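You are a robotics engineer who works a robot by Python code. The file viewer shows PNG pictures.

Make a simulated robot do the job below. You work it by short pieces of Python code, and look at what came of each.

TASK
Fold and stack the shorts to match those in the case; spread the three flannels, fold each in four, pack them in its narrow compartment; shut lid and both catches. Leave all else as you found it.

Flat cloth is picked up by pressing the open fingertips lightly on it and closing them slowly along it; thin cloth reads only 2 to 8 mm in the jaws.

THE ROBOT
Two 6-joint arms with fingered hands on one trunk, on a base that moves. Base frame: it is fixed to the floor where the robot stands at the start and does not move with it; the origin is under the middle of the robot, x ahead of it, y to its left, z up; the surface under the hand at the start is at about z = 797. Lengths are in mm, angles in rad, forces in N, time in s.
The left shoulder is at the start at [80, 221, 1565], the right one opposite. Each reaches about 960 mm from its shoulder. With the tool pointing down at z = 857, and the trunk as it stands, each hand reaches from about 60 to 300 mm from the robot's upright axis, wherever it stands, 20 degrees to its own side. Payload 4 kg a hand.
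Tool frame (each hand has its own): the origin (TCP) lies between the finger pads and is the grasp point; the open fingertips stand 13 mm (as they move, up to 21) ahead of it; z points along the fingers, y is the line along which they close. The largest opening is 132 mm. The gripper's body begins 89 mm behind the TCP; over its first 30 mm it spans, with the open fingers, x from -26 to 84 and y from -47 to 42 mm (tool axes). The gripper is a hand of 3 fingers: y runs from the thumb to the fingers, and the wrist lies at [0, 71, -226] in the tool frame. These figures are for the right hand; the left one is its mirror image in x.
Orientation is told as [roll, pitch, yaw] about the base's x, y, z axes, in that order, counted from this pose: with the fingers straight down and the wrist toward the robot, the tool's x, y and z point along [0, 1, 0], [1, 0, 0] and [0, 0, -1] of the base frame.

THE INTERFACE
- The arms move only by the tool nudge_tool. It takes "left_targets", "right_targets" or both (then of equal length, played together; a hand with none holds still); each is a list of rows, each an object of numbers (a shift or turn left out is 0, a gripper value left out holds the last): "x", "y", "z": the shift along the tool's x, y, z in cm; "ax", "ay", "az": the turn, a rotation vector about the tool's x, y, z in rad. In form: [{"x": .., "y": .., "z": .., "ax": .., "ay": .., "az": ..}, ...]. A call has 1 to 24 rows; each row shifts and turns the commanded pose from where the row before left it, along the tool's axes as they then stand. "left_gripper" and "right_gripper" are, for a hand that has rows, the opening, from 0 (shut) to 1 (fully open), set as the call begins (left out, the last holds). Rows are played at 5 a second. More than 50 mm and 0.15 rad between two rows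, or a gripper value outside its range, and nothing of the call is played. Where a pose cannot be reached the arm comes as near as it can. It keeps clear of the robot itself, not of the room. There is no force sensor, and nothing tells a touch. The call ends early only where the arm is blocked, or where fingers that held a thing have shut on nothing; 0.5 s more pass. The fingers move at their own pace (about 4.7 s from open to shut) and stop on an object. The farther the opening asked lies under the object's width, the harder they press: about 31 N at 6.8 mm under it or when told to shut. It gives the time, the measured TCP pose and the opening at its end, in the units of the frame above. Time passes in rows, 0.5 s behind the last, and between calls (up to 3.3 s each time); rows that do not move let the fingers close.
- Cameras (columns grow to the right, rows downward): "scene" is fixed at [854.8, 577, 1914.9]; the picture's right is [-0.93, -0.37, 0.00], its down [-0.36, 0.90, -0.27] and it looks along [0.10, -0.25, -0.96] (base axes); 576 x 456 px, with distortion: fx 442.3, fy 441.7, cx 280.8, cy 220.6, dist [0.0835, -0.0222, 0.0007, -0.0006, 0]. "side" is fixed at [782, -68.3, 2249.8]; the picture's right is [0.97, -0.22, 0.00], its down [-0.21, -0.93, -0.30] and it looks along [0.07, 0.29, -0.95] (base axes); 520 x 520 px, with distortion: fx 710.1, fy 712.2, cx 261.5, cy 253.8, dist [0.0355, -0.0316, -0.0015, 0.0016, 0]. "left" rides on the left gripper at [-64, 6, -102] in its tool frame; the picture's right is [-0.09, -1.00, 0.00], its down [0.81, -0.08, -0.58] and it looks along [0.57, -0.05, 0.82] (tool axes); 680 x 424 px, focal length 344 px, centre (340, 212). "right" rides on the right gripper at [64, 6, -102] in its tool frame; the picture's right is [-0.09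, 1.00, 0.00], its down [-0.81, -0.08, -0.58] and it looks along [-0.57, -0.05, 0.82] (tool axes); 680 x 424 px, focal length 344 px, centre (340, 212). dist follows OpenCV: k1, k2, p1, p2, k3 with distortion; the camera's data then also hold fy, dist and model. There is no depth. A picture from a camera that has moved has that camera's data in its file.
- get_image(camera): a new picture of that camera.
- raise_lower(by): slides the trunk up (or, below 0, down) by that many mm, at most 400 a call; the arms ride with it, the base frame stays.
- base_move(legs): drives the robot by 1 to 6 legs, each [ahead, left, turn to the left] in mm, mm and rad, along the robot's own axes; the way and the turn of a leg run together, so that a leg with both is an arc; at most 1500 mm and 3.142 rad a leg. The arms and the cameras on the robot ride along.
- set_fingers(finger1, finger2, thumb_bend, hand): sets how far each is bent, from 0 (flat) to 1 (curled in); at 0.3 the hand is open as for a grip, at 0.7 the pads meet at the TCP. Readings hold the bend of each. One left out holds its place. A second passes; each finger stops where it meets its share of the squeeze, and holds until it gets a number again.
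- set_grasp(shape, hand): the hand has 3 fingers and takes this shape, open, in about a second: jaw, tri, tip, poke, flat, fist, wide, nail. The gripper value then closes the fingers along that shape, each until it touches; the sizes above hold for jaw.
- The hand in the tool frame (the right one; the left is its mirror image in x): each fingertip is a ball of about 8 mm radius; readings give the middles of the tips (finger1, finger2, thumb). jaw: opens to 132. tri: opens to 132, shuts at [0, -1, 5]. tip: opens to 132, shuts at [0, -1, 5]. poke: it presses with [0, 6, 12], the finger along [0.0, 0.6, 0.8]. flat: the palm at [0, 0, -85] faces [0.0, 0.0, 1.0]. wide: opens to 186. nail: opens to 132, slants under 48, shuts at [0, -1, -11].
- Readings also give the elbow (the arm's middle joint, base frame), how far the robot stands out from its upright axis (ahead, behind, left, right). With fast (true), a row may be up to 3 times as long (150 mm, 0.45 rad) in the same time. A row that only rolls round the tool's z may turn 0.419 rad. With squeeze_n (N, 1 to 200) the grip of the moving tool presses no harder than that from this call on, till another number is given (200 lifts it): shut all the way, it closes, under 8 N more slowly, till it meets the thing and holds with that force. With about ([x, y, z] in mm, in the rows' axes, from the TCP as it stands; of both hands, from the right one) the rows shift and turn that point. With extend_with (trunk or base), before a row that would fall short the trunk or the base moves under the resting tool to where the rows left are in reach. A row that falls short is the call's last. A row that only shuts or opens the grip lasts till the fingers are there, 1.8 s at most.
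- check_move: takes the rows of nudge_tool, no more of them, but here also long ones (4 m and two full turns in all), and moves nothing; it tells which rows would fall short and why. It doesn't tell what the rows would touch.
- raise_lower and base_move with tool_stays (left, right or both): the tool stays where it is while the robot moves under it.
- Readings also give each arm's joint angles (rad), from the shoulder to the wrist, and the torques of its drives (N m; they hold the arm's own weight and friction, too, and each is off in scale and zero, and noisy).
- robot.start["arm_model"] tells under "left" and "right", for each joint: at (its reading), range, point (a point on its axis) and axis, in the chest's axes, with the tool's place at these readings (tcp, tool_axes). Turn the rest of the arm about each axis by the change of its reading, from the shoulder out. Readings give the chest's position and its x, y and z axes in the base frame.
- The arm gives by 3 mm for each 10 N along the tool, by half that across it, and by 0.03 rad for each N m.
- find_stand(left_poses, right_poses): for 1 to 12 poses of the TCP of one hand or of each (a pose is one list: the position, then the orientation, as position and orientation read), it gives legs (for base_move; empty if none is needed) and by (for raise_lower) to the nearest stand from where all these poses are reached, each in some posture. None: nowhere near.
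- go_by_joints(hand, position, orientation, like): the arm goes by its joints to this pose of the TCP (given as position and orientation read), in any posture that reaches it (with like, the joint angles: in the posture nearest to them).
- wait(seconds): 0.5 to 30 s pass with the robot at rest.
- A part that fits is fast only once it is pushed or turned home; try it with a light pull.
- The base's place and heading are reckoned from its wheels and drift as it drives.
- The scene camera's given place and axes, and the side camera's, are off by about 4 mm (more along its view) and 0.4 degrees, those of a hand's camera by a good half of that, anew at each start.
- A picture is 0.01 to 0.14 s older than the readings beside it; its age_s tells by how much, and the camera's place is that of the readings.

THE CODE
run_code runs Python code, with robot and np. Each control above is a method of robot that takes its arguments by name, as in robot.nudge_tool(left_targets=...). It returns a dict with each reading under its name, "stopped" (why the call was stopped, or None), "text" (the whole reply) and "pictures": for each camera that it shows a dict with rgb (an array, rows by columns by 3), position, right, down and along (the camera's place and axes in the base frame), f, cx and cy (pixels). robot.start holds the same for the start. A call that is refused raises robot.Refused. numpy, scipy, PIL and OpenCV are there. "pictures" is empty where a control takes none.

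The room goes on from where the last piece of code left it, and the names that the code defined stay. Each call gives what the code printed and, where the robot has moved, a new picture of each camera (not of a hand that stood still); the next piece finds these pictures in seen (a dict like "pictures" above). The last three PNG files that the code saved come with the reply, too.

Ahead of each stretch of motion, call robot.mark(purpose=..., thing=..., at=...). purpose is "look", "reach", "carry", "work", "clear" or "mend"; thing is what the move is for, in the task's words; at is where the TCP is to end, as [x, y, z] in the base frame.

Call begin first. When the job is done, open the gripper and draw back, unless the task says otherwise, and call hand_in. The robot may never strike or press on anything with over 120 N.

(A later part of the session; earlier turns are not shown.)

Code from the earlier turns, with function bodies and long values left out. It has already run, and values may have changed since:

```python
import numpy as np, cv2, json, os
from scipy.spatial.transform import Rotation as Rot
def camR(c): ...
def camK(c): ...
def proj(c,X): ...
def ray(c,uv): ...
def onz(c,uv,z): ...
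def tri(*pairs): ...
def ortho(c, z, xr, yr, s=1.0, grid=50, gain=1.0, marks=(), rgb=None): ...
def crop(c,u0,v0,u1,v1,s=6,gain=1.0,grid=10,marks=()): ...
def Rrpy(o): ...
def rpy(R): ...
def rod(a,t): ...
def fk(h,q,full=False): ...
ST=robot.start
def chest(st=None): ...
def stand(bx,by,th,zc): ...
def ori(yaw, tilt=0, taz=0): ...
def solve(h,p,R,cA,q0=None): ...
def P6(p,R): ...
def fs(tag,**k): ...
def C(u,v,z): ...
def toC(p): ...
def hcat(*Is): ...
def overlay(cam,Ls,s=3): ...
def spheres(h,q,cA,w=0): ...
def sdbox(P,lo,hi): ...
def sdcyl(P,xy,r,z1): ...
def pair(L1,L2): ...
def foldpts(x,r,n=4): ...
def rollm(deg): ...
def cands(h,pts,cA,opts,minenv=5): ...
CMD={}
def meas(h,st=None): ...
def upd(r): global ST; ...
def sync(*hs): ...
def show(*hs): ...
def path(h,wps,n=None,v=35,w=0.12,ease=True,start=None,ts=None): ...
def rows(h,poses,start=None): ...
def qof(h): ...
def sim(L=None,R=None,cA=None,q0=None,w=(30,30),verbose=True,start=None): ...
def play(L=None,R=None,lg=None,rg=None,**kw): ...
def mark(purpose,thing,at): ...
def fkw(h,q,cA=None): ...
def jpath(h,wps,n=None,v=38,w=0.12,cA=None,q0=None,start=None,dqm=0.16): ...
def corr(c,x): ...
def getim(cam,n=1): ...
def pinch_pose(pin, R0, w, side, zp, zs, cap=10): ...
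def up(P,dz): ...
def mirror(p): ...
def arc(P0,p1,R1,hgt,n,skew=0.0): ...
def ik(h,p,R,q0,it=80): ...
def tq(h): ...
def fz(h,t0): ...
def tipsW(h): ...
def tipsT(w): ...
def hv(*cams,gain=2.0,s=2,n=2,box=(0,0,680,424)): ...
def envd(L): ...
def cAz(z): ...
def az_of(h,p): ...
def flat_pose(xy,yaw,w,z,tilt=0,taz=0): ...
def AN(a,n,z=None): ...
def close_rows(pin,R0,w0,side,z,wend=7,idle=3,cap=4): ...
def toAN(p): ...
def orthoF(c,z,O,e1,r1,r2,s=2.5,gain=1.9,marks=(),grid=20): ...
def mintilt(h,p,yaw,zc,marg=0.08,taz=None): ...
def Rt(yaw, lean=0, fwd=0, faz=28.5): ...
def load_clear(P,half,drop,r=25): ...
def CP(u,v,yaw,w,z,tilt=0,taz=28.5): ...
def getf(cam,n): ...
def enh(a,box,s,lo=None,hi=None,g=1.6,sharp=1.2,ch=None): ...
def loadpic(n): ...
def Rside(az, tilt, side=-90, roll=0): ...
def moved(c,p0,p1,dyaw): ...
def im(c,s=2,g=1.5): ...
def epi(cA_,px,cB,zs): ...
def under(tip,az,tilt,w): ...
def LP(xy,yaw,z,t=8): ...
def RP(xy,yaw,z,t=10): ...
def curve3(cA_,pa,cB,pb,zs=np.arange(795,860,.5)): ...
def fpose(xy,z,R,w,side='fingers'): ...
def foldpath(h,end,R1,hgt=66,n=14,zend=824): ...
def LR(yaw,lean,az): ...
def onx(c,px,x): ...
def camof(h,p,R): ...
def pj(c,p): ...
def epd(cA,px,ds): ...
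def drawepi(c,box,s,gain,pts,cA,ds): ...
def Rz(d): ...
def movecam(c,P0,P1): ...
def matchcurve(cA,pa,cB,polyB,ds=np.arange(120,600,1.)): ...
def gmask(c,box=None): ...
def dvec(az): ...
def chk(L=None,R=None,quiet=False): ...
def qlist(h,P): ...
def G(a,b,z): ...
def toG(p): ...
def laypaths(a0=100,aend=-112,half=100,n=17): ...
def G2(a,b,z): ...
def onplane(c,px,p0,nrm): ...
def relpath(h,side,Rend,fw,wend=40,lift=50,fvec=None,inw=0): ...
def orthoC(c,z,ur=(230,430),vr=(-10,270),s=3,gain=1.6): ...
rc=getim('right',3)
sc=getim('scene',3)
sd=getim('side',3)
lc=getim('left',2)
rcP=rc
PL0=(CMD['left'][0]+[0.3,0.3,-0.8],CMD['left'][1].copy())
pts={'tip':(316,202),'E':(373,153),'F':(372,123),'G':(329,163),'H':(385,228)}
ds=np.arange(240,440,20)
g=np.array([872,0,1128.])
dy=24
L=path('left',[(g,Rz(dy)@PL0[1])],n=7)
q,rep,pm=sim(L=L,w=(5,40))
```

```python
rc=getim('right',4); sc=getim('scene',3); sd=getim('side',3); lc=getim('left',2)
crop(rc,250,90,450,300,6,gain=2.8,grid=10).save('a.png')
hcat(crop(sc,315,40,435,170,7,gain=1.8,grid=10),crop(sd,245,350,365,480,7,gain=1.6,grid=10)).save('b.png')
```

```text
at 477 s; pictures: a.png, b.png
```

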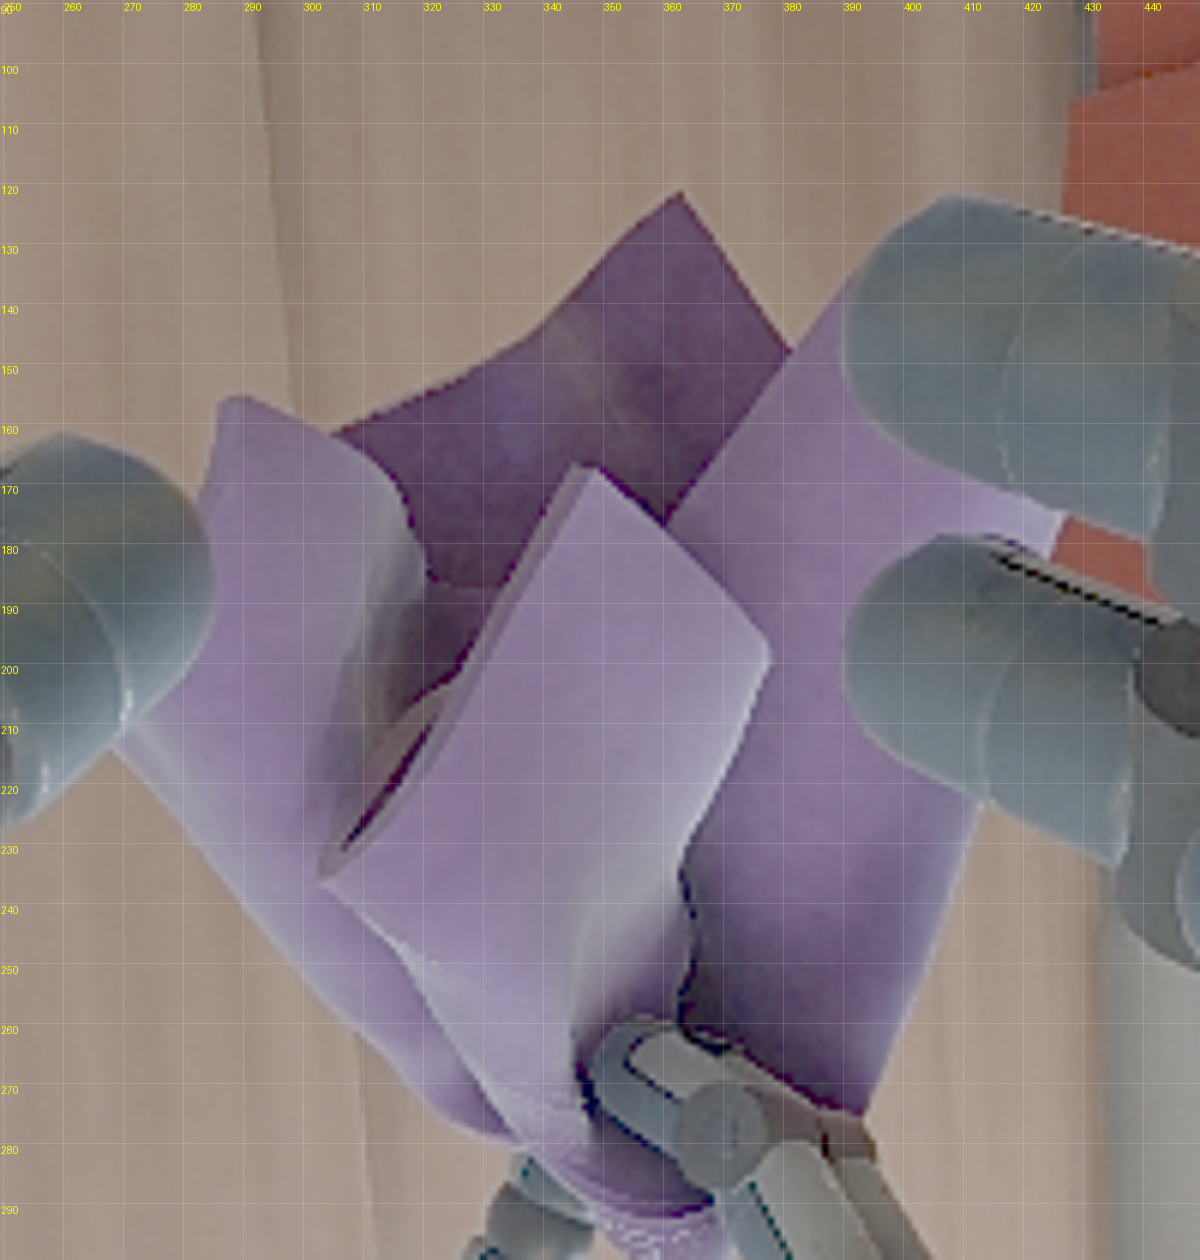

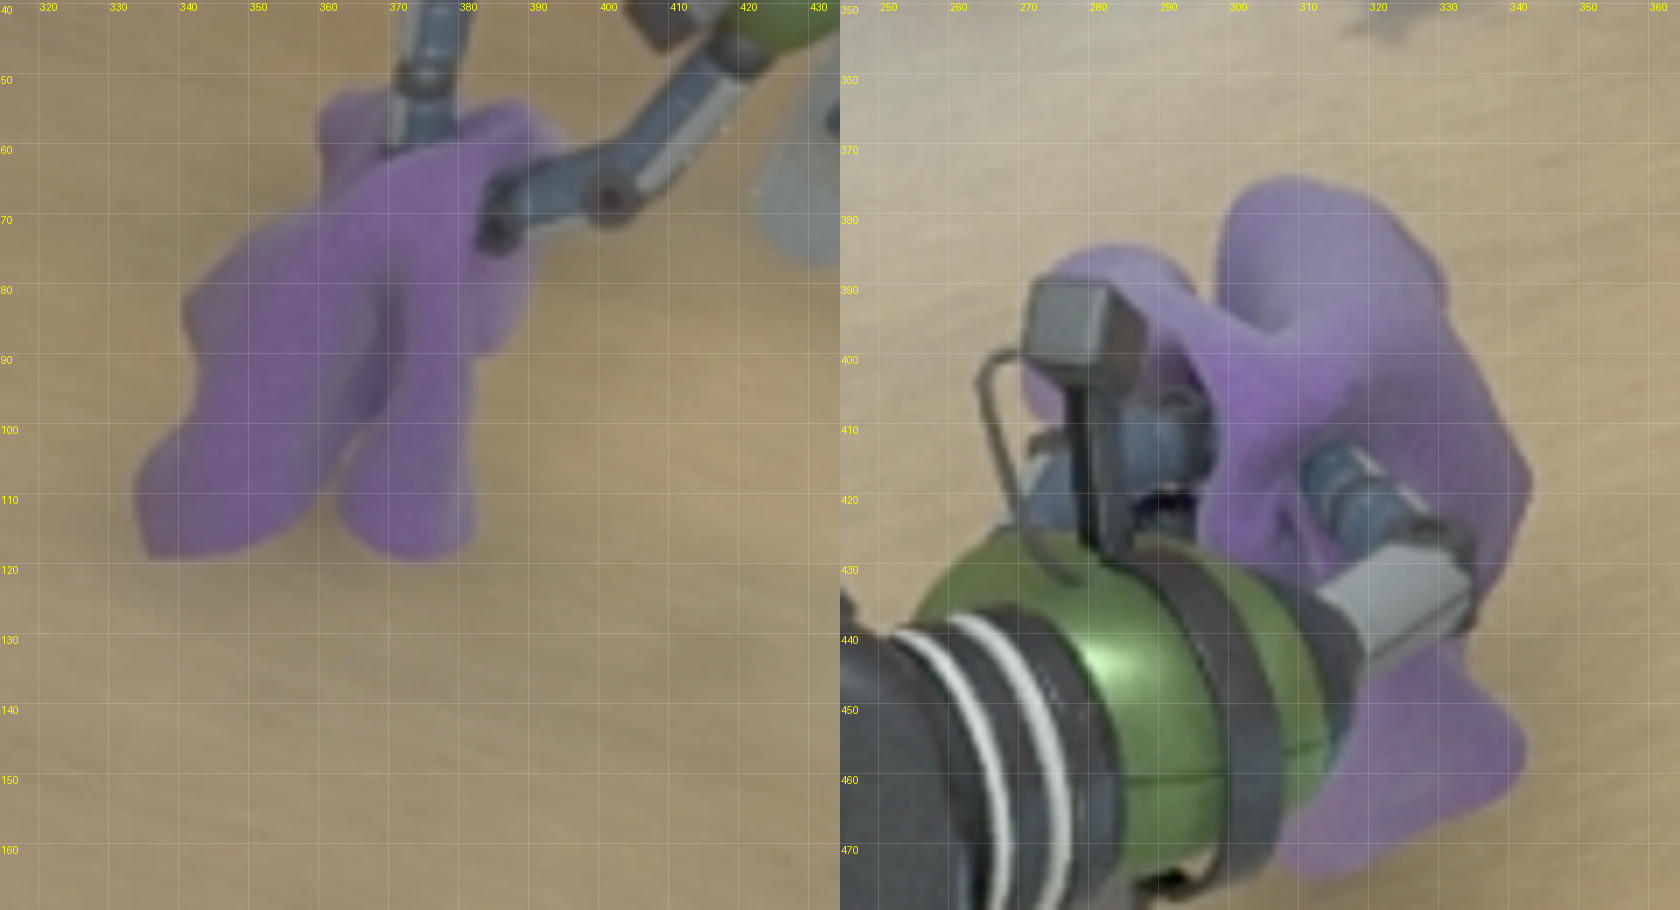

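```python
PL1=(CMD['left'][0]+[0.8,0.3,-0.5],CMD['left'][1].copy()); rcm=movecam(rcP,PL0,PL1); rcQ=rc
for nm,a,b in [('H',(385,227),(304,235)),('E',(372,153),(288,156)),('F',(372,123),(362.5,121.5))]:
    print(nm,tri((rcm,a),(rc,b)))
ds=np.arange(200,320,20)
for nm,px in [('J',(346,167)),('Jr',(377,198))]: print(nm,[(int(d),p.round().tolist(),proj(rcm,p).round().tolist(),proj(sc,p).round().tolist()) for d,p in zip(ds,epd(rc,px,ds))])
hcat(drawepi(sc,(345,40,425,120),10,1.8,{'J':(346,167),'Jr':(377,198),'H':(304,235)},rc,ds)).save('a.png')
```

```text
H (array([ 859.9,  -63. , 1067.1]), [0.3, 0.3])
E (array([ 865.9,  -66.2, 1007.7]), [0.6, 0.6])
F (array([910.5,  54.2, 979.1]), [0.5, 0.5])
J [(200, [795.0, -71.0, 1015.0], [471.0, 157.0], [412.0, 78.0]), (220, [810.0, -58.0, 1016.0], [450.0, 159.0], [404.0, 81.0]), (240, [825.0, -45.0, 1018.0], [432.0, 160.0], [396.0, 83.0]), (260, [840.0, -32.0, 1019.0], [417.0, 162.0], [387.0, 85.0]), (280, [856.0, -20.0, 1020.0], [403.0, 163.0], [379.0, 88.0]), (300, [871.0, -7.0, 1021.0], [391.0, 164.0], [371.0, 90.0])]
Jr [(200, [782.0, -60.0, 1034.0], [493.0, 183.0], [418.0, 79.0]), (220, [796.0, -46.0, 1037.0], [473.0, 185.0], [411.0, 82.0]), (240, [810.0, -32.0, 1040.0], [456.0, 187.0], [403.0, 84.0]), (260, [824.0, -18.0, 1043.0], [441.0, 189.0], [395.0, 87.0]), (280, [838.0, -4.0, 1046.0], [429.0, 190.0], [387.0, 89.0]), (300, [852.0, 10.0, 1049.0], [417.0, 192.0], [379.0, 92.0])]
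at 477 s; pictures: a.png
```

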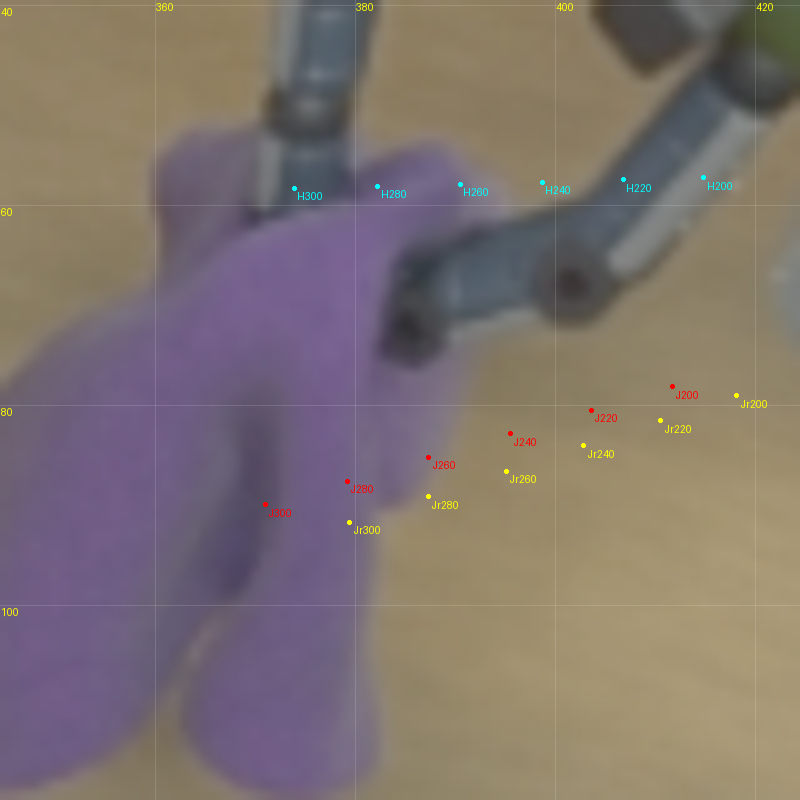

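```python
J=np.array([850,-24,1020.]); AZ=27; TI=116; WH=34; dh=dvec(AZ)
Ppre=under(J-55*dh+[0,0,-22],AZ,TI,WH)
R=jpath('right',[(np.array([760,-85,1015.]),ori(80,92,34)),Ppre],n=14)
Rh=path('right',[under(J+14*dh+[0,0,-20],AZ,TI,WH),under(J+12*dh+[0,0,18],AZ,TI,WH),under(J+0*dh+[0,0,32],AZ,TI,WH)],n=9,start=Ppre)
q,rep,pm=sim(R=R,w=(5,WH)); q2,rep2,pm2=sim(R=Rh,w=(5,WH),q0=q,start={'left':CMD['left'],'right':Ppre})
c=camof('right',*Ppre); print(pj(c,J),pj(c,[860,-63,1067]),pj(c,[843,2,1047]))
if chk(R=R+Rh[2::3]) and rep['right']['rot']<.15 and pm[0]>20 and rep['right']['env'][0]>20:
    mark('reach','purple flannel corner',Ppre[0]); play(R=R,rg=WH); show('right')
    rc=getim('right',3); crop(rc,140,0,540,300,3,gain=2.4,grid=20,marks=[J]).save('a.png')
```

```text
right n 14 {'err': 0.0, 'marg': 0.586, 'env': (42, 'bottle', 0), 'dq': 0.157, 'step': 18.099, 'rot': 0.148, 'sing': 0.501} q [-0.7   0.21  1.54  0.55 -0.5  -0.55]
arm gap (67, 4)
right n 9 {'err': 0.0, 'marg': 1.066, 'env': (85, 'bottle', 1), 'dq': 0.083, 'step': 20.673, 'rot': 0.0, 'sing': 0.42} q [-0.73  0.38  1.46  0.43 -0.57 -0.43]
arm gap (21, 7)
[280. 131.] [372. 178.] [318.  64.]
right [ 788.2  -57.  1019.2] err [ 0.4 -1.3 -0.5] [-0.005 -0.     0.001] w 34.6 tips [[12.4, 23.4, 4.7], [-12.2, 25.2, 5.5], [0.0, -25.9, 3.8]] q [-0.695, 0.211, 0.0, 1.545, 0.55, -0.503, -0.564] tq [0.0, 14.44, 0.67, 4.15, 0.12, 1.11, 0.21]
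t 480.5 stopped None chest [164.5, -25.3, 1318.6] base [159.4, -23.3, -0.486]
at 481 s; pictures: scene, right, side, a.png
```

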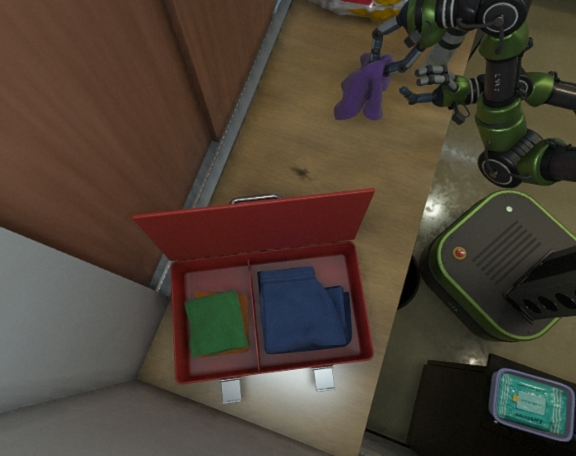

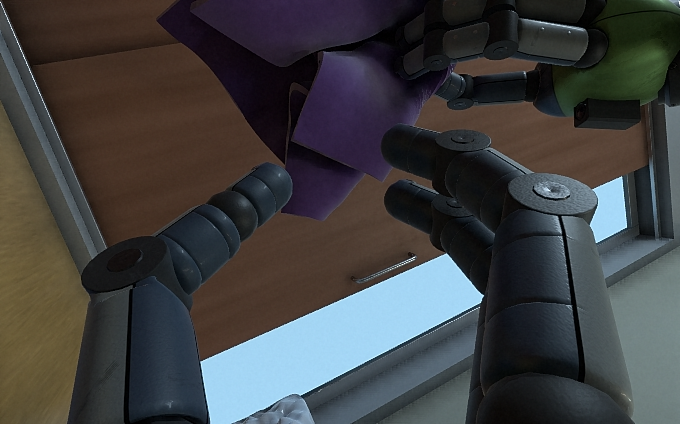

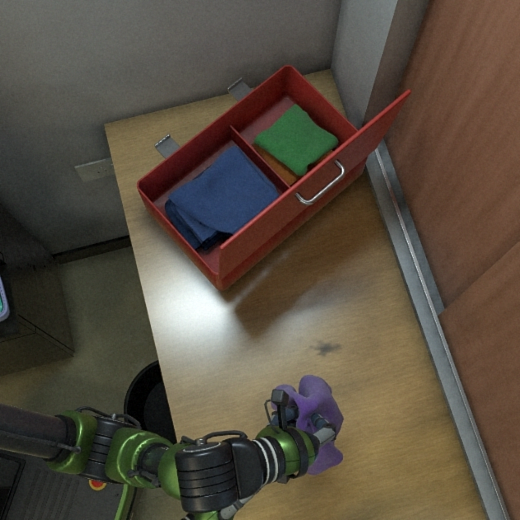

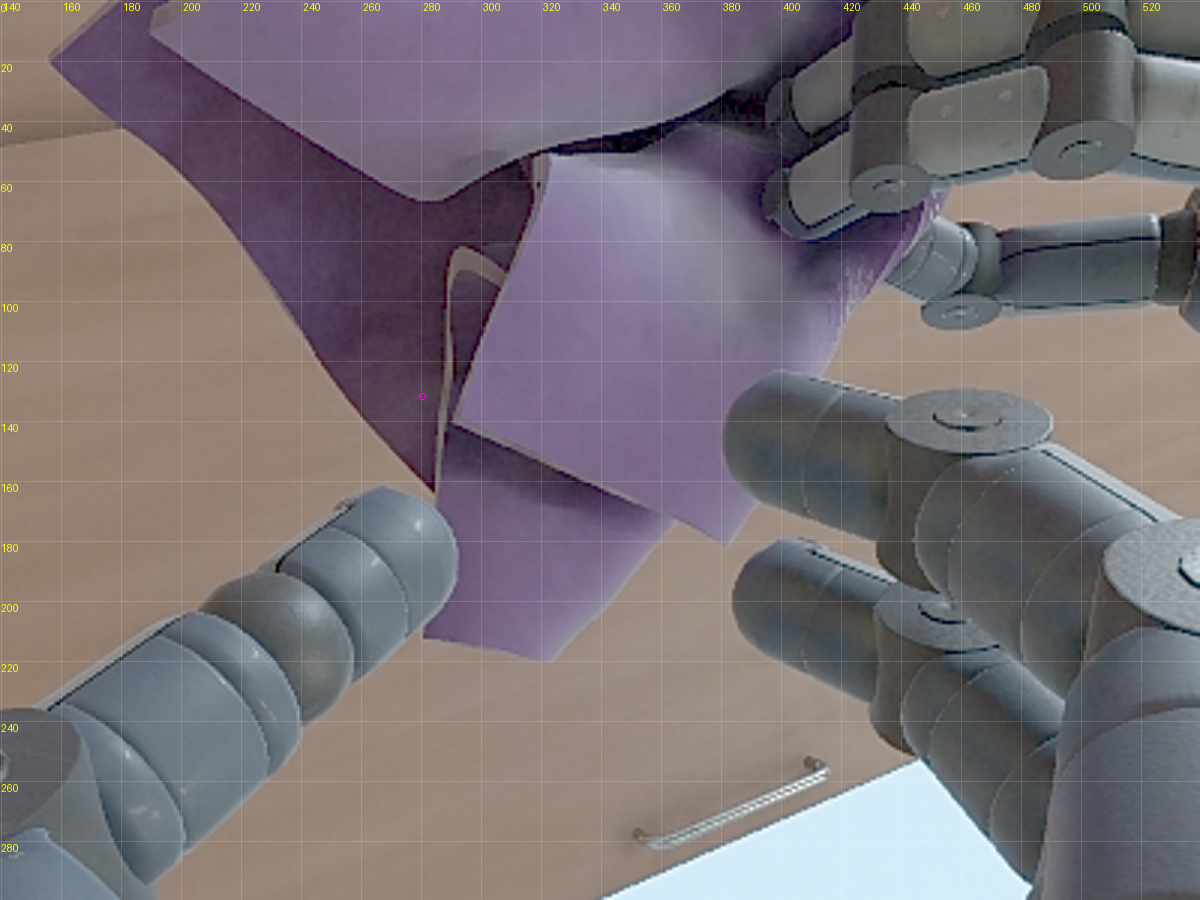

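```python
pp={}
for nm,a,b in [('J',(346,167),(291,140)),('Jr',(377,198),(322,52)),('H',(304,235),(381,180)),('E',(288,156),(281,212)),('F',(362.5,121.5),(156,20))]:
    P,e=tri((rcQ,a),(rc,b)); pp[nm]=P; print(nm,P.round(1),e)
polyB=[(284,165),(288,130),(289,100),(290,86),(296,82),(306,90)]
for pa in [(295,159),(305,163),(313,168),(318,177),(321,186),(328,188)]: print(pa,matchcurve(rcQ,pa,rc,polyB,np.arange(250,380,1.)))
nrm=np.cross(pp['H']-pp['J'],pp['Jr']-pp['J']); nrm/=np.linalg.norm(nrm); dg=(pp['H']-pp['J'])/np.linalg.norm(pp['H']-pp['J'])+(pp['Jr']-pp['J'])/np.linalg.norm(pp['Jr']-pp['J']); dg/=np.linalg.norm(dg)
print('normal',nrm.round(2),np.degrees(np.arctan2(nrm[1],nrm[0])).round(),'diag',dg.round(2))
```

```text
J [ 842.3  -30.1 1020.4] [1.6, 1.6]
Jr [ 849.3    8.7 1050.9] [2.0, 2.0]
H [ 856.4  -64.3 1068.3] [1.9, 1.9]
E [ 867.2  -64.8 1008.9] [1.8, 1.8]
F [924.5  68.  980.2] [1.9, 1.9]
(295, 159) (array([ 894.1,  -42.7, 1010.7]), np.float64(24.4))
(305, 163) (array([ 881.3,  -41.5, 1014.3]), np.float64(15.0))
(313, 168) (array([ 871.9,  -40.5, 1018.6]), np.float64(4.8))
(318, 177) (array([ 880.1,  -30.5, 1027.1]), np.float64(0.4))
(321, 186) (array([ 897.7,  -15.5, 1037.4]), np.float64(0.2))
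(328, 188) (array([ 898.6,   -7. , 1040.4]), np.float64(0.3))
normal [-0.96 -0.03  0.26] -178.0 diag [0.25 0.15 0.96]
at 481 s; pictures: none, as the robot has not moved
```

```python
def hookpath(az,ti=118,w=WH):
    pts=[((826,-36,998),(az+27)/2),((851,-29,1001),az),((855,-27.5,1022),az),((858,-26,1046),az),((846,-27,1052),az)]
    return path('right',[under(np.array(p,float),a,ti,w) for p,a in pts],n=12,ts=[2.5,5,7,9.5,11.5])
for az in (15,8,2):
    Rh=hookpath(az); q,rep,pm=sim(R=Rh,w=(5,WH)); print(az,chk(R=Rh))
print(ST['left_elbow'],ST['right_elbow'])
```

```text
right n 12 {'err': 0.0, 'marg': 1.043, 'env': (92, 'bottle', 0), 'dq': 0.213, 'step': 14.181, 'rot': 0.05, 'sing': 0.326} q [-0.82  0.35  1.48 -0.16 -0.48  0.16]
arm gap (17, 11)
15 True
right n 12 {'err': 0.0, 'marg': 0.985, 'env': (95, 'bottle', 0), 'dq': 0.329, 'step': 14.181, 'rot': 0.076, 'sing': 0.348} q [-0.88  0.37  1.46 -0.51 -0.53  0.51]
arm gap (-7, 11)
CHK right hand would fall short: row 11, 12 (row 11: the arm would meet the other arm; short by 6.0 mm and 0.0 rad; the last pose is in reach with the trunk moved by 50.0 mm; with extend_with the robot looks for a place from which the rows are in reach)
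8 False
right n 12 {'err': 0.0, 'marg': 0.937, 'env': (98, 'bottle', 0), 'dq': 0.415, 'step': 14.18, 'rot': 0.099, 'sing': 0.356} q [-0.93  0.39  1.42 -0.75 -0.61  0.74]
arm gap (-20, 11)
CHK right hand would fall short: row 5, 6, 7, 8, 9, 10, 11, 12 (row 5: the arm would meet the other arm; short by 3.0 mm and 0.017 rad; the last pose is in reach with the trunk moved by 100.0 mm; with extend_with the robot looks for a place from which the rows are in reach)
2 False
[536.0, 36.0, 1015.0] [241.0, -233.0, 960.0]
at 481 s; pictures: scene, side
```

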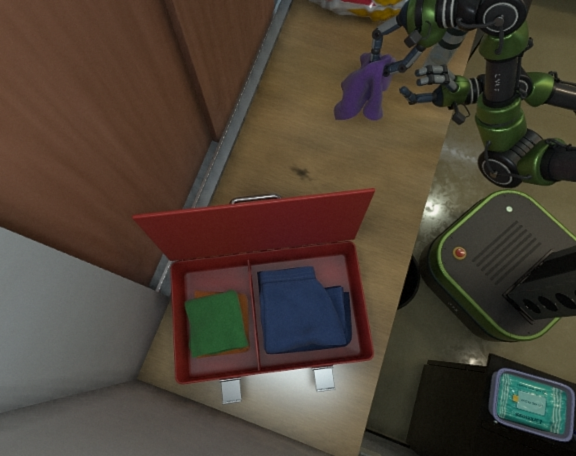

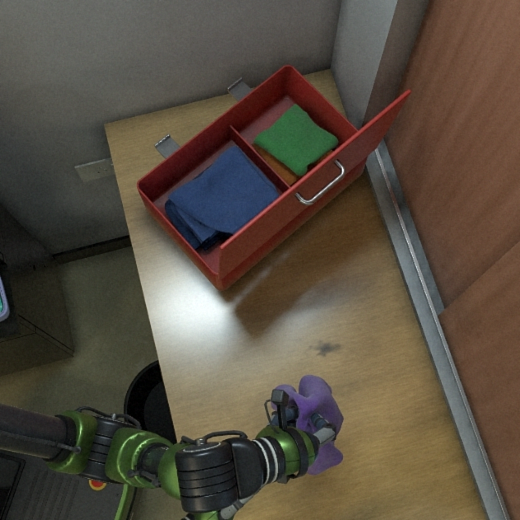

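```python
Rh=hookpath(17); q,rep,pm=sim(R=Rh,w=(5,WH))
if chk(R=Rh):
    mark('reach','purple flannel corner',Rh[-1][0]); play(R=Rh); show('right')
    rc=getim('right',3); crop(rc,140,0,540,300,3,gain=2.4,grid=20).save('a.png')
```

```text
right n 12 {'err': 0.0, 'marg': 1.043, 'env': (91, 'bottle', 0), 'dq': 0.173, 'step': 14.181, 'rot': 0.042, 'sing': 0.323} q [-0.81  0.35  1.48 -0.05 -0.47  0.05]
arm gap (20, 9)
right [ 831.5  -32.  1072.9] err [ 0.4 -0.5 -0.3] [-0.007 -0.002 -0.003] w 34.6 tips [[12.4, 23.4, 4.7], [-12.2, 25.2, 5.5], [0.0, -25.9, 3.8]] q [-0.806, 0.347, 0.0, 1.485, -0.058, -0.469, 0.047] tq [-0.48, 15.44, -0.07, 3.77, -0.45, 1.37, 0.28]
t 483.3 stopped None chest [164.6, -25.1, 1318.6] base [159.4, -23.3, -0.486]
at 484 s; pictures: scene, right, side, a.png
```

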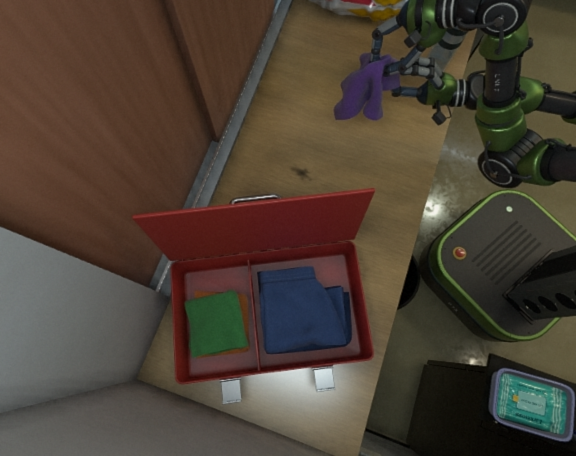

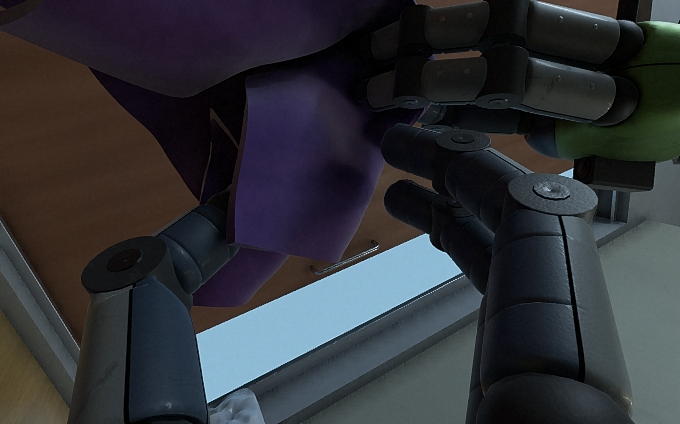

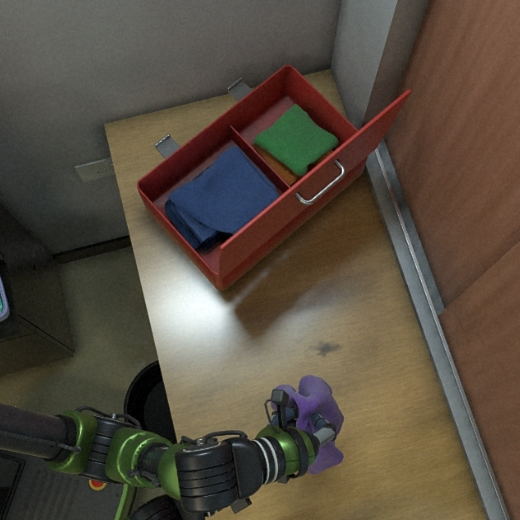

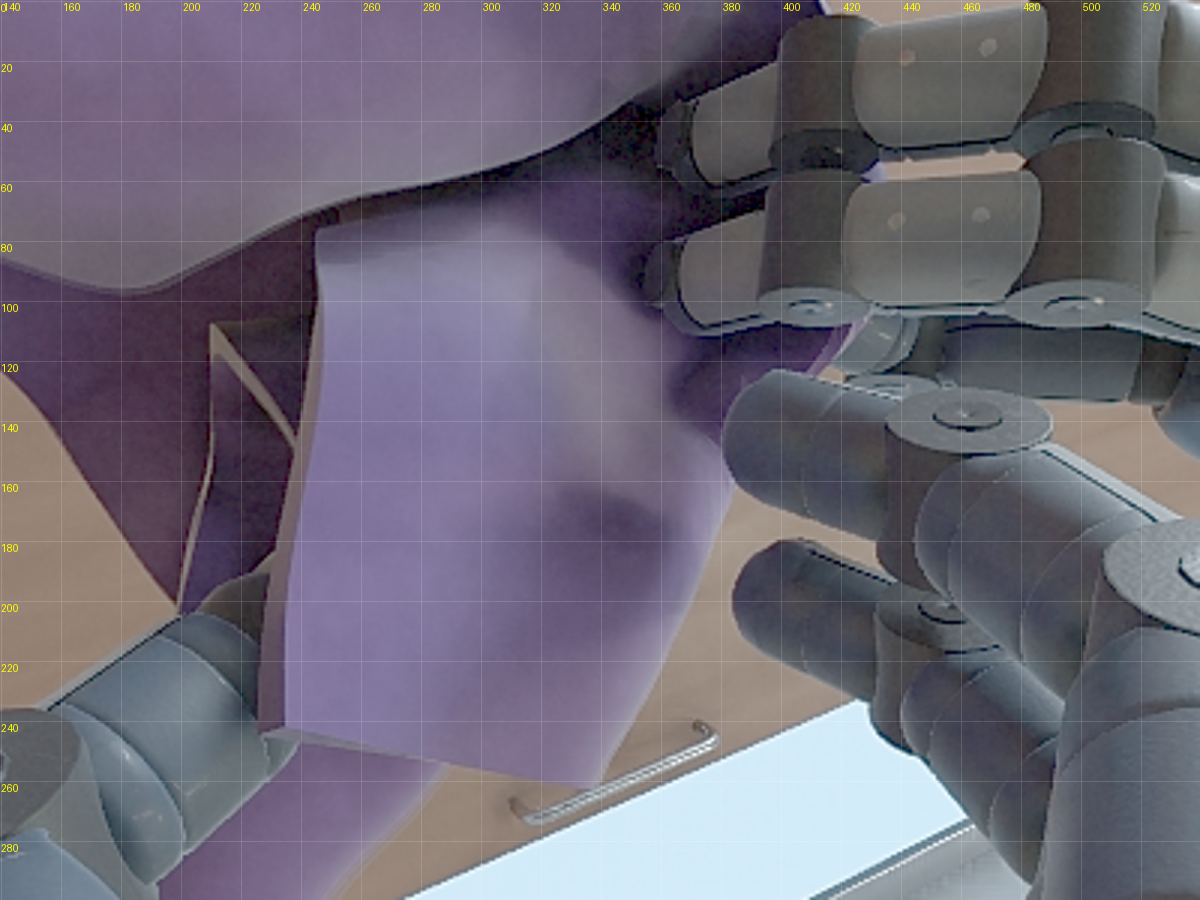

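```python
T=np.array([845,-27,1052.])
Rc=[under(T,17,118,w_) for w_ in (30,24,17,10,5,3,3)]
mark('work','purple flannel corner',Rc[-1][0]); play(R=Rc,rg=0); show('right')
rc=getim('right',3); crop(rc,140,0,540,300,3,gain=2.4,grid=20).save('a.png')
```

```text
right [ 837.3  -29.5 1059.2] err [ 0.2 -0.1 -0.3] [-0.007 -0.002 -0.002] w 0.0 tips [[12.0, 8.4, 7.7], [-12.2, 6.2, 6.6], [-0.1, -9.2, 5.7]] q [-0.806, 0.36, 0.0, 1.426, -0.065, -0.422, 0.056] tq [-0.89, 16.51, 0.87, 5.18, -0.11, 1.27, 0.19]
t 486.2 stopped None chest [164.7, -25.1, 1318.6] base [159.4, -23.3, -0.486]
at 487 s; pictures: scene, right, side, a.png
```

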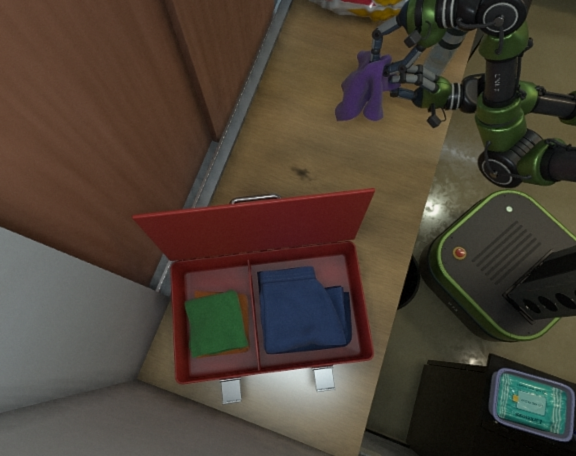

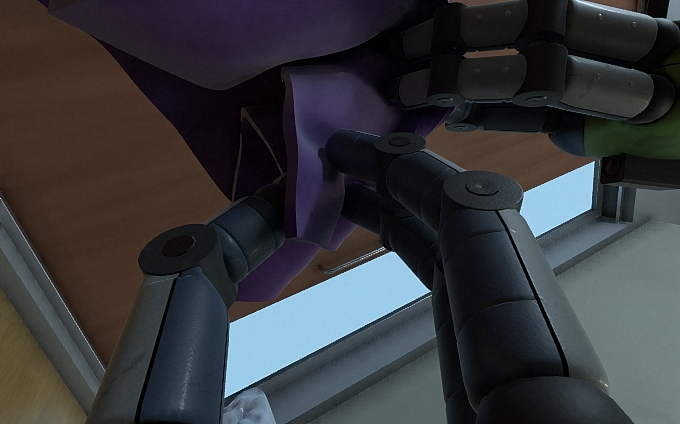

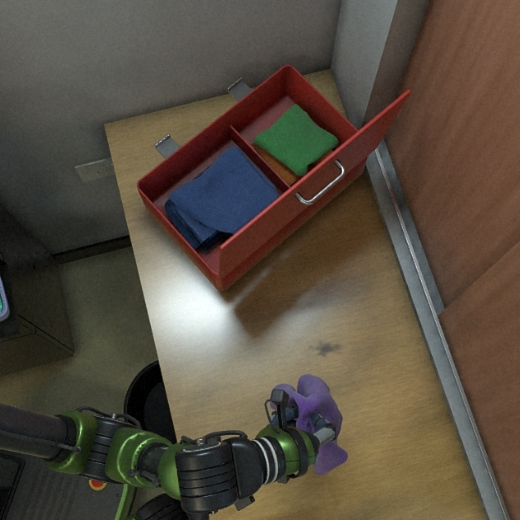

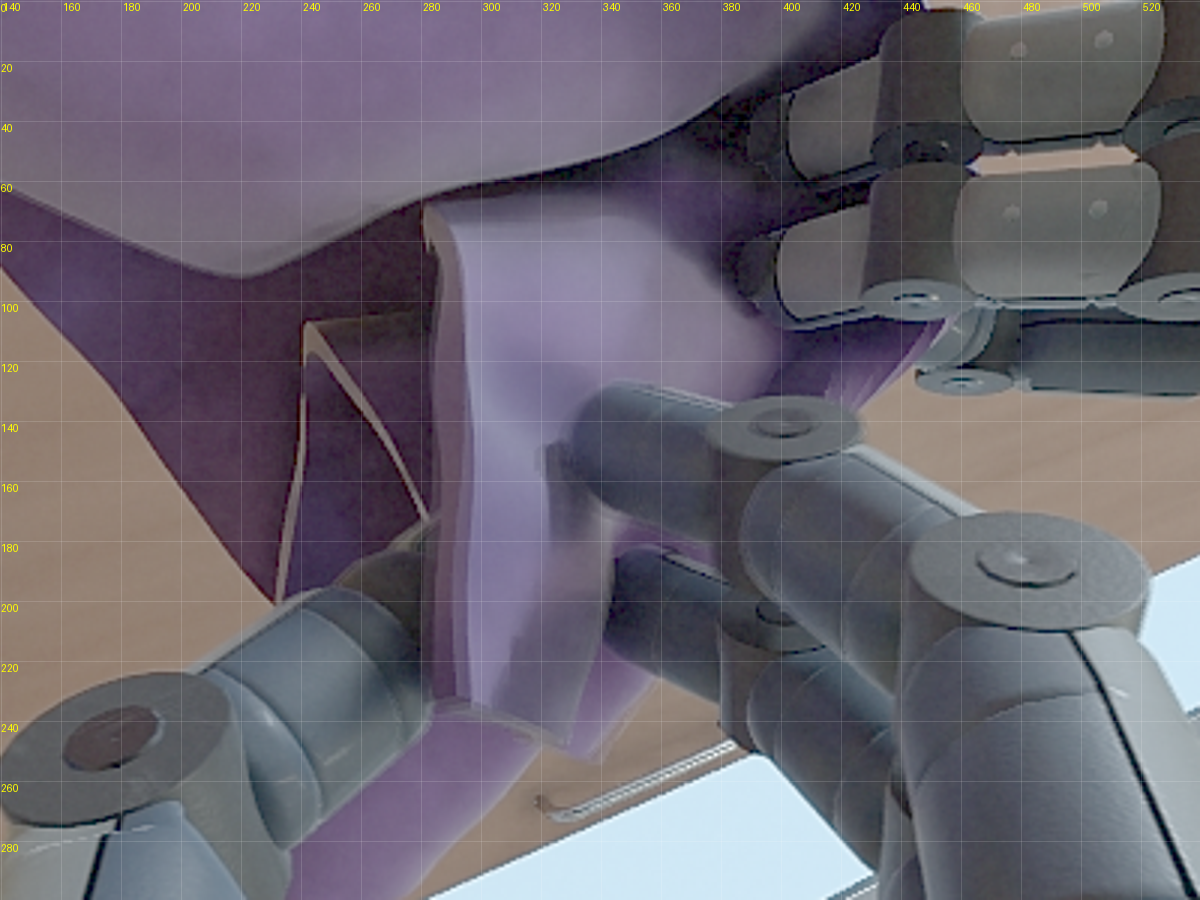

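```python
def gripR(haz,lean,ang,hel=0):
    # hem leaves level toward haz (raised by hel); inner (thumb) face looks toward haz+90, lean deg below level; ang: hem's angle from tool z
    h=dvec(haz); o=dvec(haz-90); y=o*np.cos(np.radians(lean))+np.array([0,0,np.sin(np.radians(lean))]); d=np.cross(h,y); d*=-np.sign(d[2])
    a=np.radians(ang-hel); z=np.cos(a)*h+np.sin(a)*d; x=np.cross(y,z); return np.c_[x,y,z]
RH=gripR(32,22,39); print(RH.round(2))
pl,Rl=CMD['left']; pr,Rr=CMD['right']
Lw=(np.array([785,20,1020.]),Rside(14,58,90))
L=[CMD['left']]*3+path('left',[(pl+[-8,18,22],ori(160,34,34)),((845,95,1145),ori(140,38,15)),((815,135,1085),ori(112,50,5)),((792,95,1035),Rside(6,56,90)),Lw],n=19)
Rmid=Rot.from_rotvec(Rot.from_matrix(RH@Rr.T).as_rotvec()*.4).as_matrix()@Rr
R=[CMD['right']]*5+path('right',[((850,-55,1075),Rmid),((890,-35,1152),RH)],n=17)
q,rep,pm=sim(L=L,R=R,w=(38,5)); print(chk(L,R)); print(qlist('left',L).round(2)[2::2]); print(qlist('right',R).round(2)[4::3])
```

```text
[[ 0.38  0.49  0.78]
 [ 0.58 -0.79  0.21]
 [ 0.72  0.37 -0.58]]
left n 22 {'err': 0.0, 'marg': 0.079, 'env': (99, 'lid', 13), 'dq': 0.161, 'step': 26.223, 'rot': 0.088, 'sing': 1.159} q [ 0.13 -0.15  2.45  0.18 -1.16  1.8 ]
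right n 22 {'err': 0.0, 'marg': 0.356, 'env': (118, 'bottle', 9), 'dq': 0.111, 'step': 12.978, 'rot': 0.1, 'sing': 0.426} q [-0.68  0.97  1.23  0.65 -1.65  0.96]
arm gap (28, 0)
True
[[ 0.04  0.54  2.11 -0.44 -1.59  2.87]
 [ 0.08  0.54  2.2  -0.35 -1.63  2.77]
 [ 0.24  0.46  2.33 -0.06 -1.63  2.61]
 [ 0.41  0.4   2.41  0.25 -1.64  2.47]
 [ 0.51  0.31  2.45  0.44 -1.59  2.28]
 [ 0.61  0.19  2.47  0.62 -1.54  2.04]
 [ 0.67  0.08  2.47  0.75 -1.51  1.79]
 [ 0.6  -0.05  2.48  0.71 -1.45  1.58]
 [ 0.43 -0.14  2.49  0.54 -1.32  1.55]
 [ 0.19 -0.16  2.46  0.25 -1.18  1.75]]
[[-0.81  0.36  1.42 -0.05 -0.43  0.06]
 [-0.79  0.37  1.53  0.04 -0.67  0.14]
 [-0.77  0.43  1.61  0.14 -0.99  0.3 ]
 [-0.75  0.54  1.6   0.26 -1.27  0.48]
 [-0.72  0.7   1.52  0.41 -1.5   0.68]
 [-0.69  0.9   1.33  0.59 -1.63  0.89]]
at 487 s; pictures: scene, side
```

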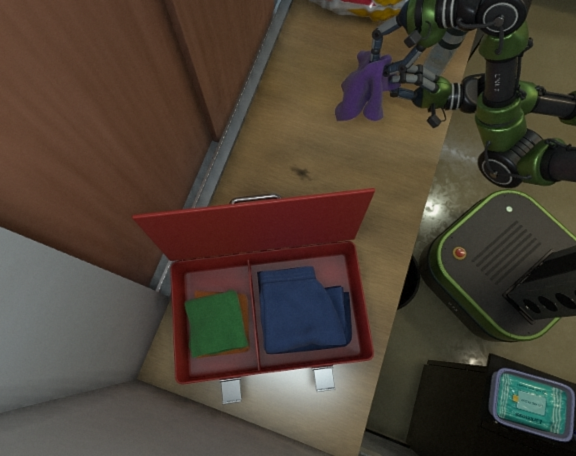

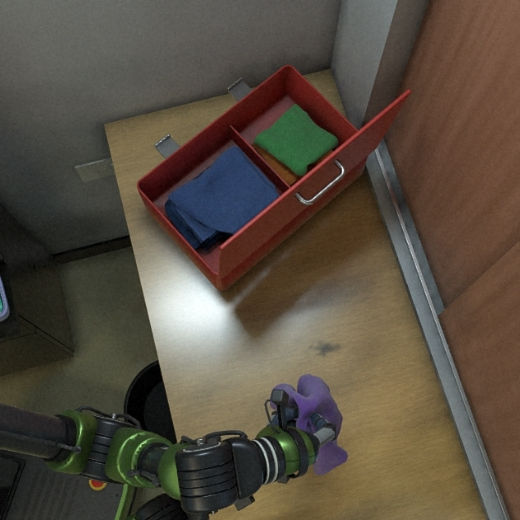

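```python
L=[CMD['left']]+L; R=[CMD['right']]+R
mark('clear','purple flannel',L[-1][0]); play(L=L,R=R,lg=38); show()
```

```text
left [ 785.    21.  1019.5] err [ 0.   1.  -0.5] [-0.005  0.004  0.002] w 38.9 tips [[-12.1, 26.8, 5.0], [12.3, 26.6, 4.5], [0.0, -28.4, 4.5]] q [0.136, -0.154, 0.0, 2.452, 0.183, -1.157, 1.808] tq [-0.55, 6.95, -0.83, 7.98, 0.22, 1.24, -0.18]
right [ 890.   -34.4 1152.1] err [0.  0.6 0.1] [-0.003  0.001  0.   ] w 0.0 tips [[11.5, 2.8, 4.2], [-12.1, 4.3, 5.2], [-0.4, -7.3, 3.6]] q [-0.679, 0.97, 0.0, 1.241, 0.646, -1.656, 0.958] tq [0.11, 22.3, -0.37, 2.9, 0.34, 0.79, -0.04]
t 492.6 stopped None chest [164.5, -24.6, 1318.6] base [159.3, -23.3, -0.486]
at 493 s; pictures: scene, right, left, side
```

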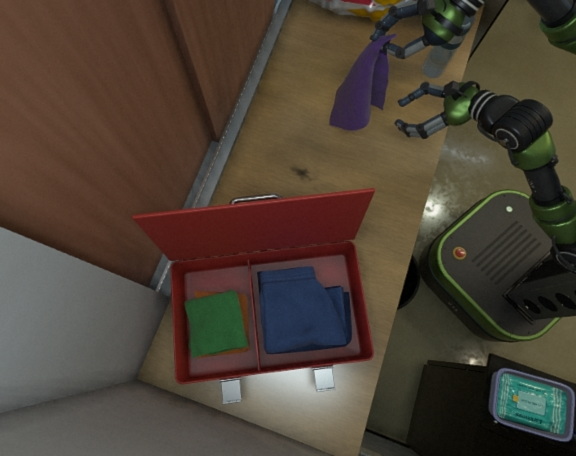

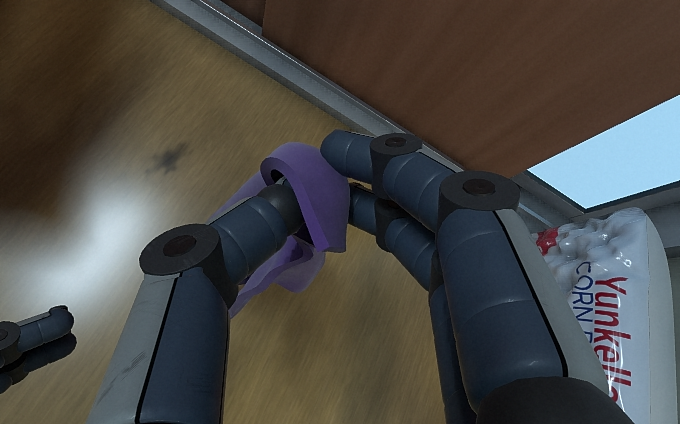

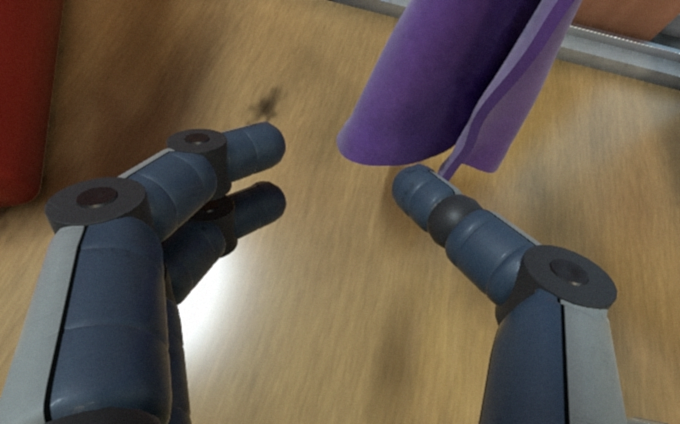

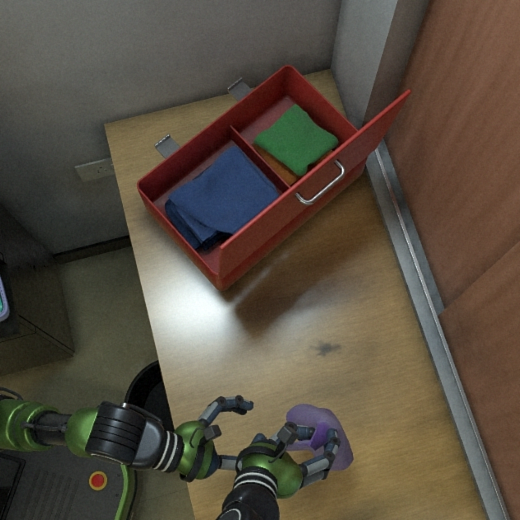

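```python
lc=getim('left',1); rc=getim('right',1); sc=getim('scene',2); sd=getim('side',2)
hcat(crop(lc,200,0,600,260,2,gain=2,grid=20),crop(rc,200,0,600,260,2,gain=2.2,grid=20)).save('a.png')
hcat(crop(sc,310,10,430,150,7,gain=1.8,grid=10),crop(sd,270,380,390,510,7,gain=1.6,grid=10)).save('b.png')
```

```text
at 495 s; pictures: a.png, b.png
```

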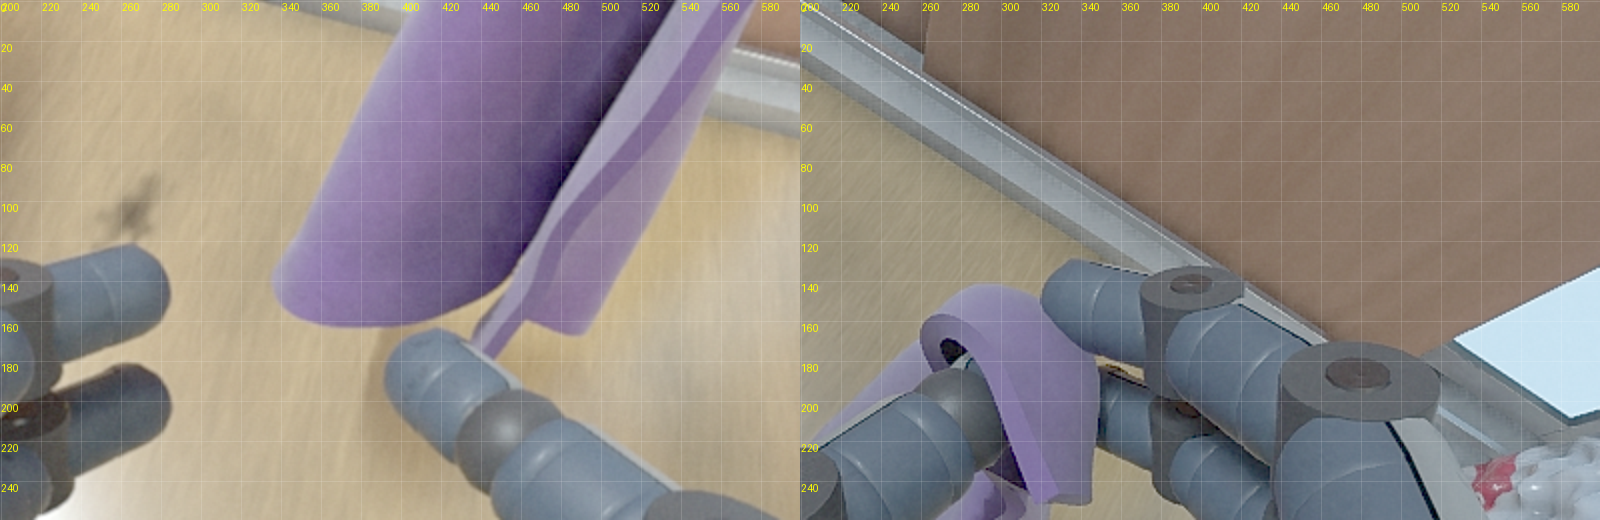

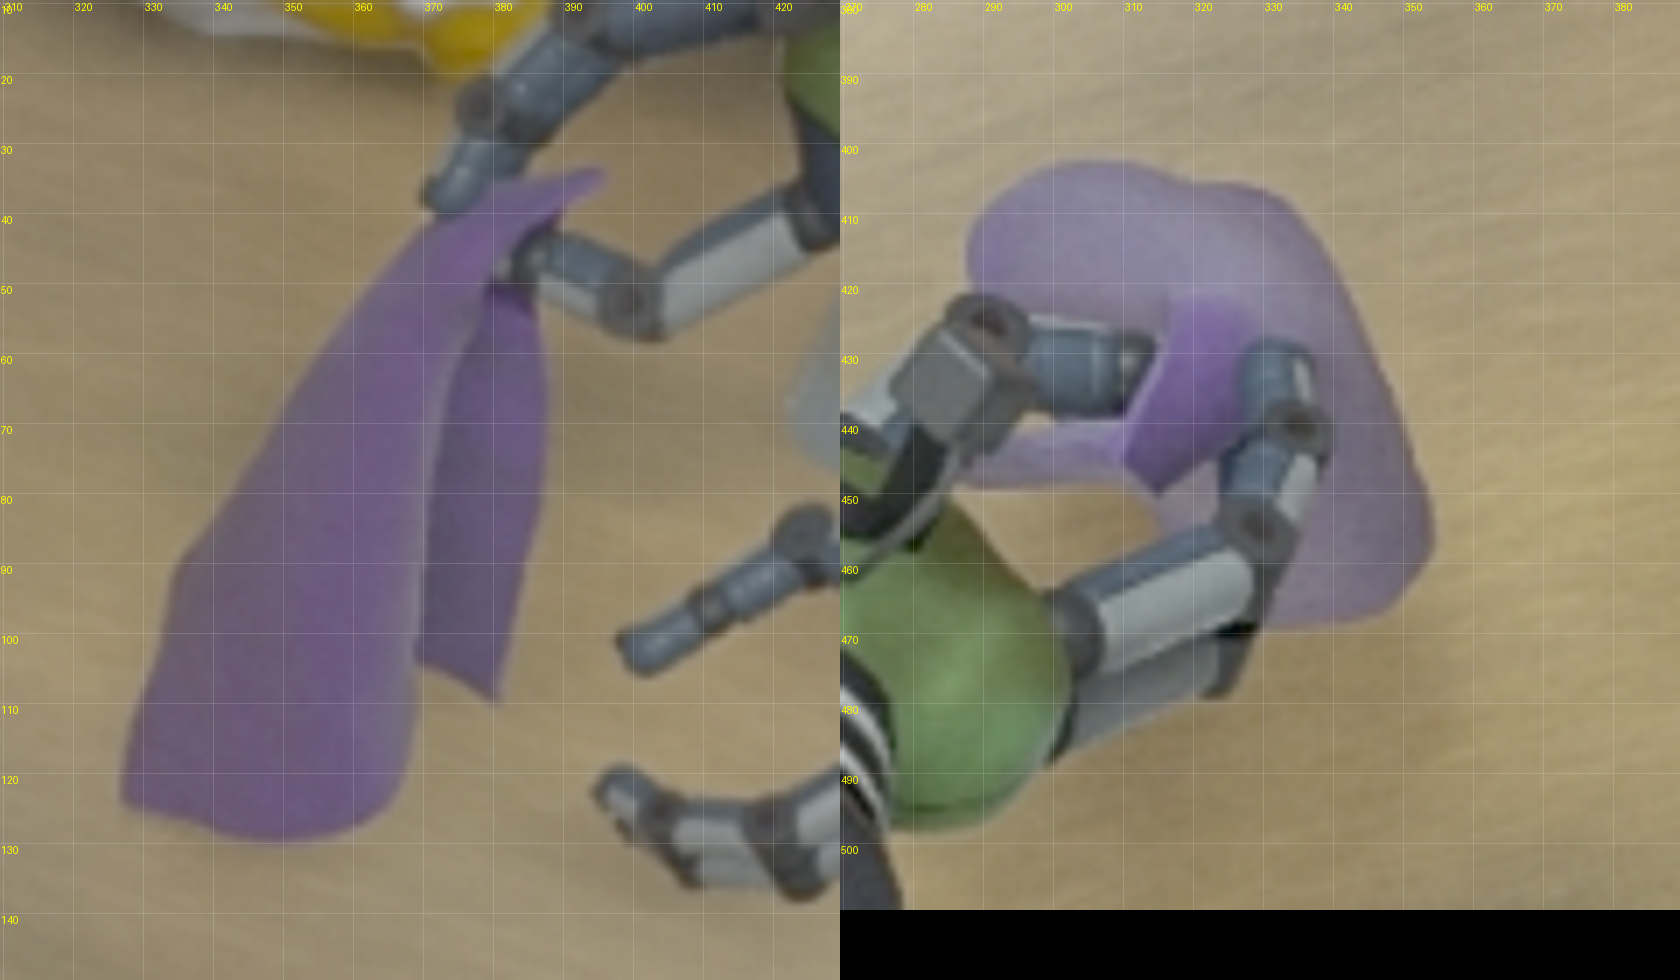

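```python
lc=getim('left',3); rc=getim('right',4); sc=getim('scene',4); sd=getim('side',4)
crop(rc,190,130,370,340,6,gain=2.4,grid=10).save('a.png')
crop(lc,320,0,600,200,5,gain=2.2,grid=20).save('b.png')
print(tri((lc,(440,179)),(sc,(381,110))))
```

```text
(array([836.8, -18.6, 953.8]), [9.7, 9.7])
at 495 s; pictures: a.png, b.png
```

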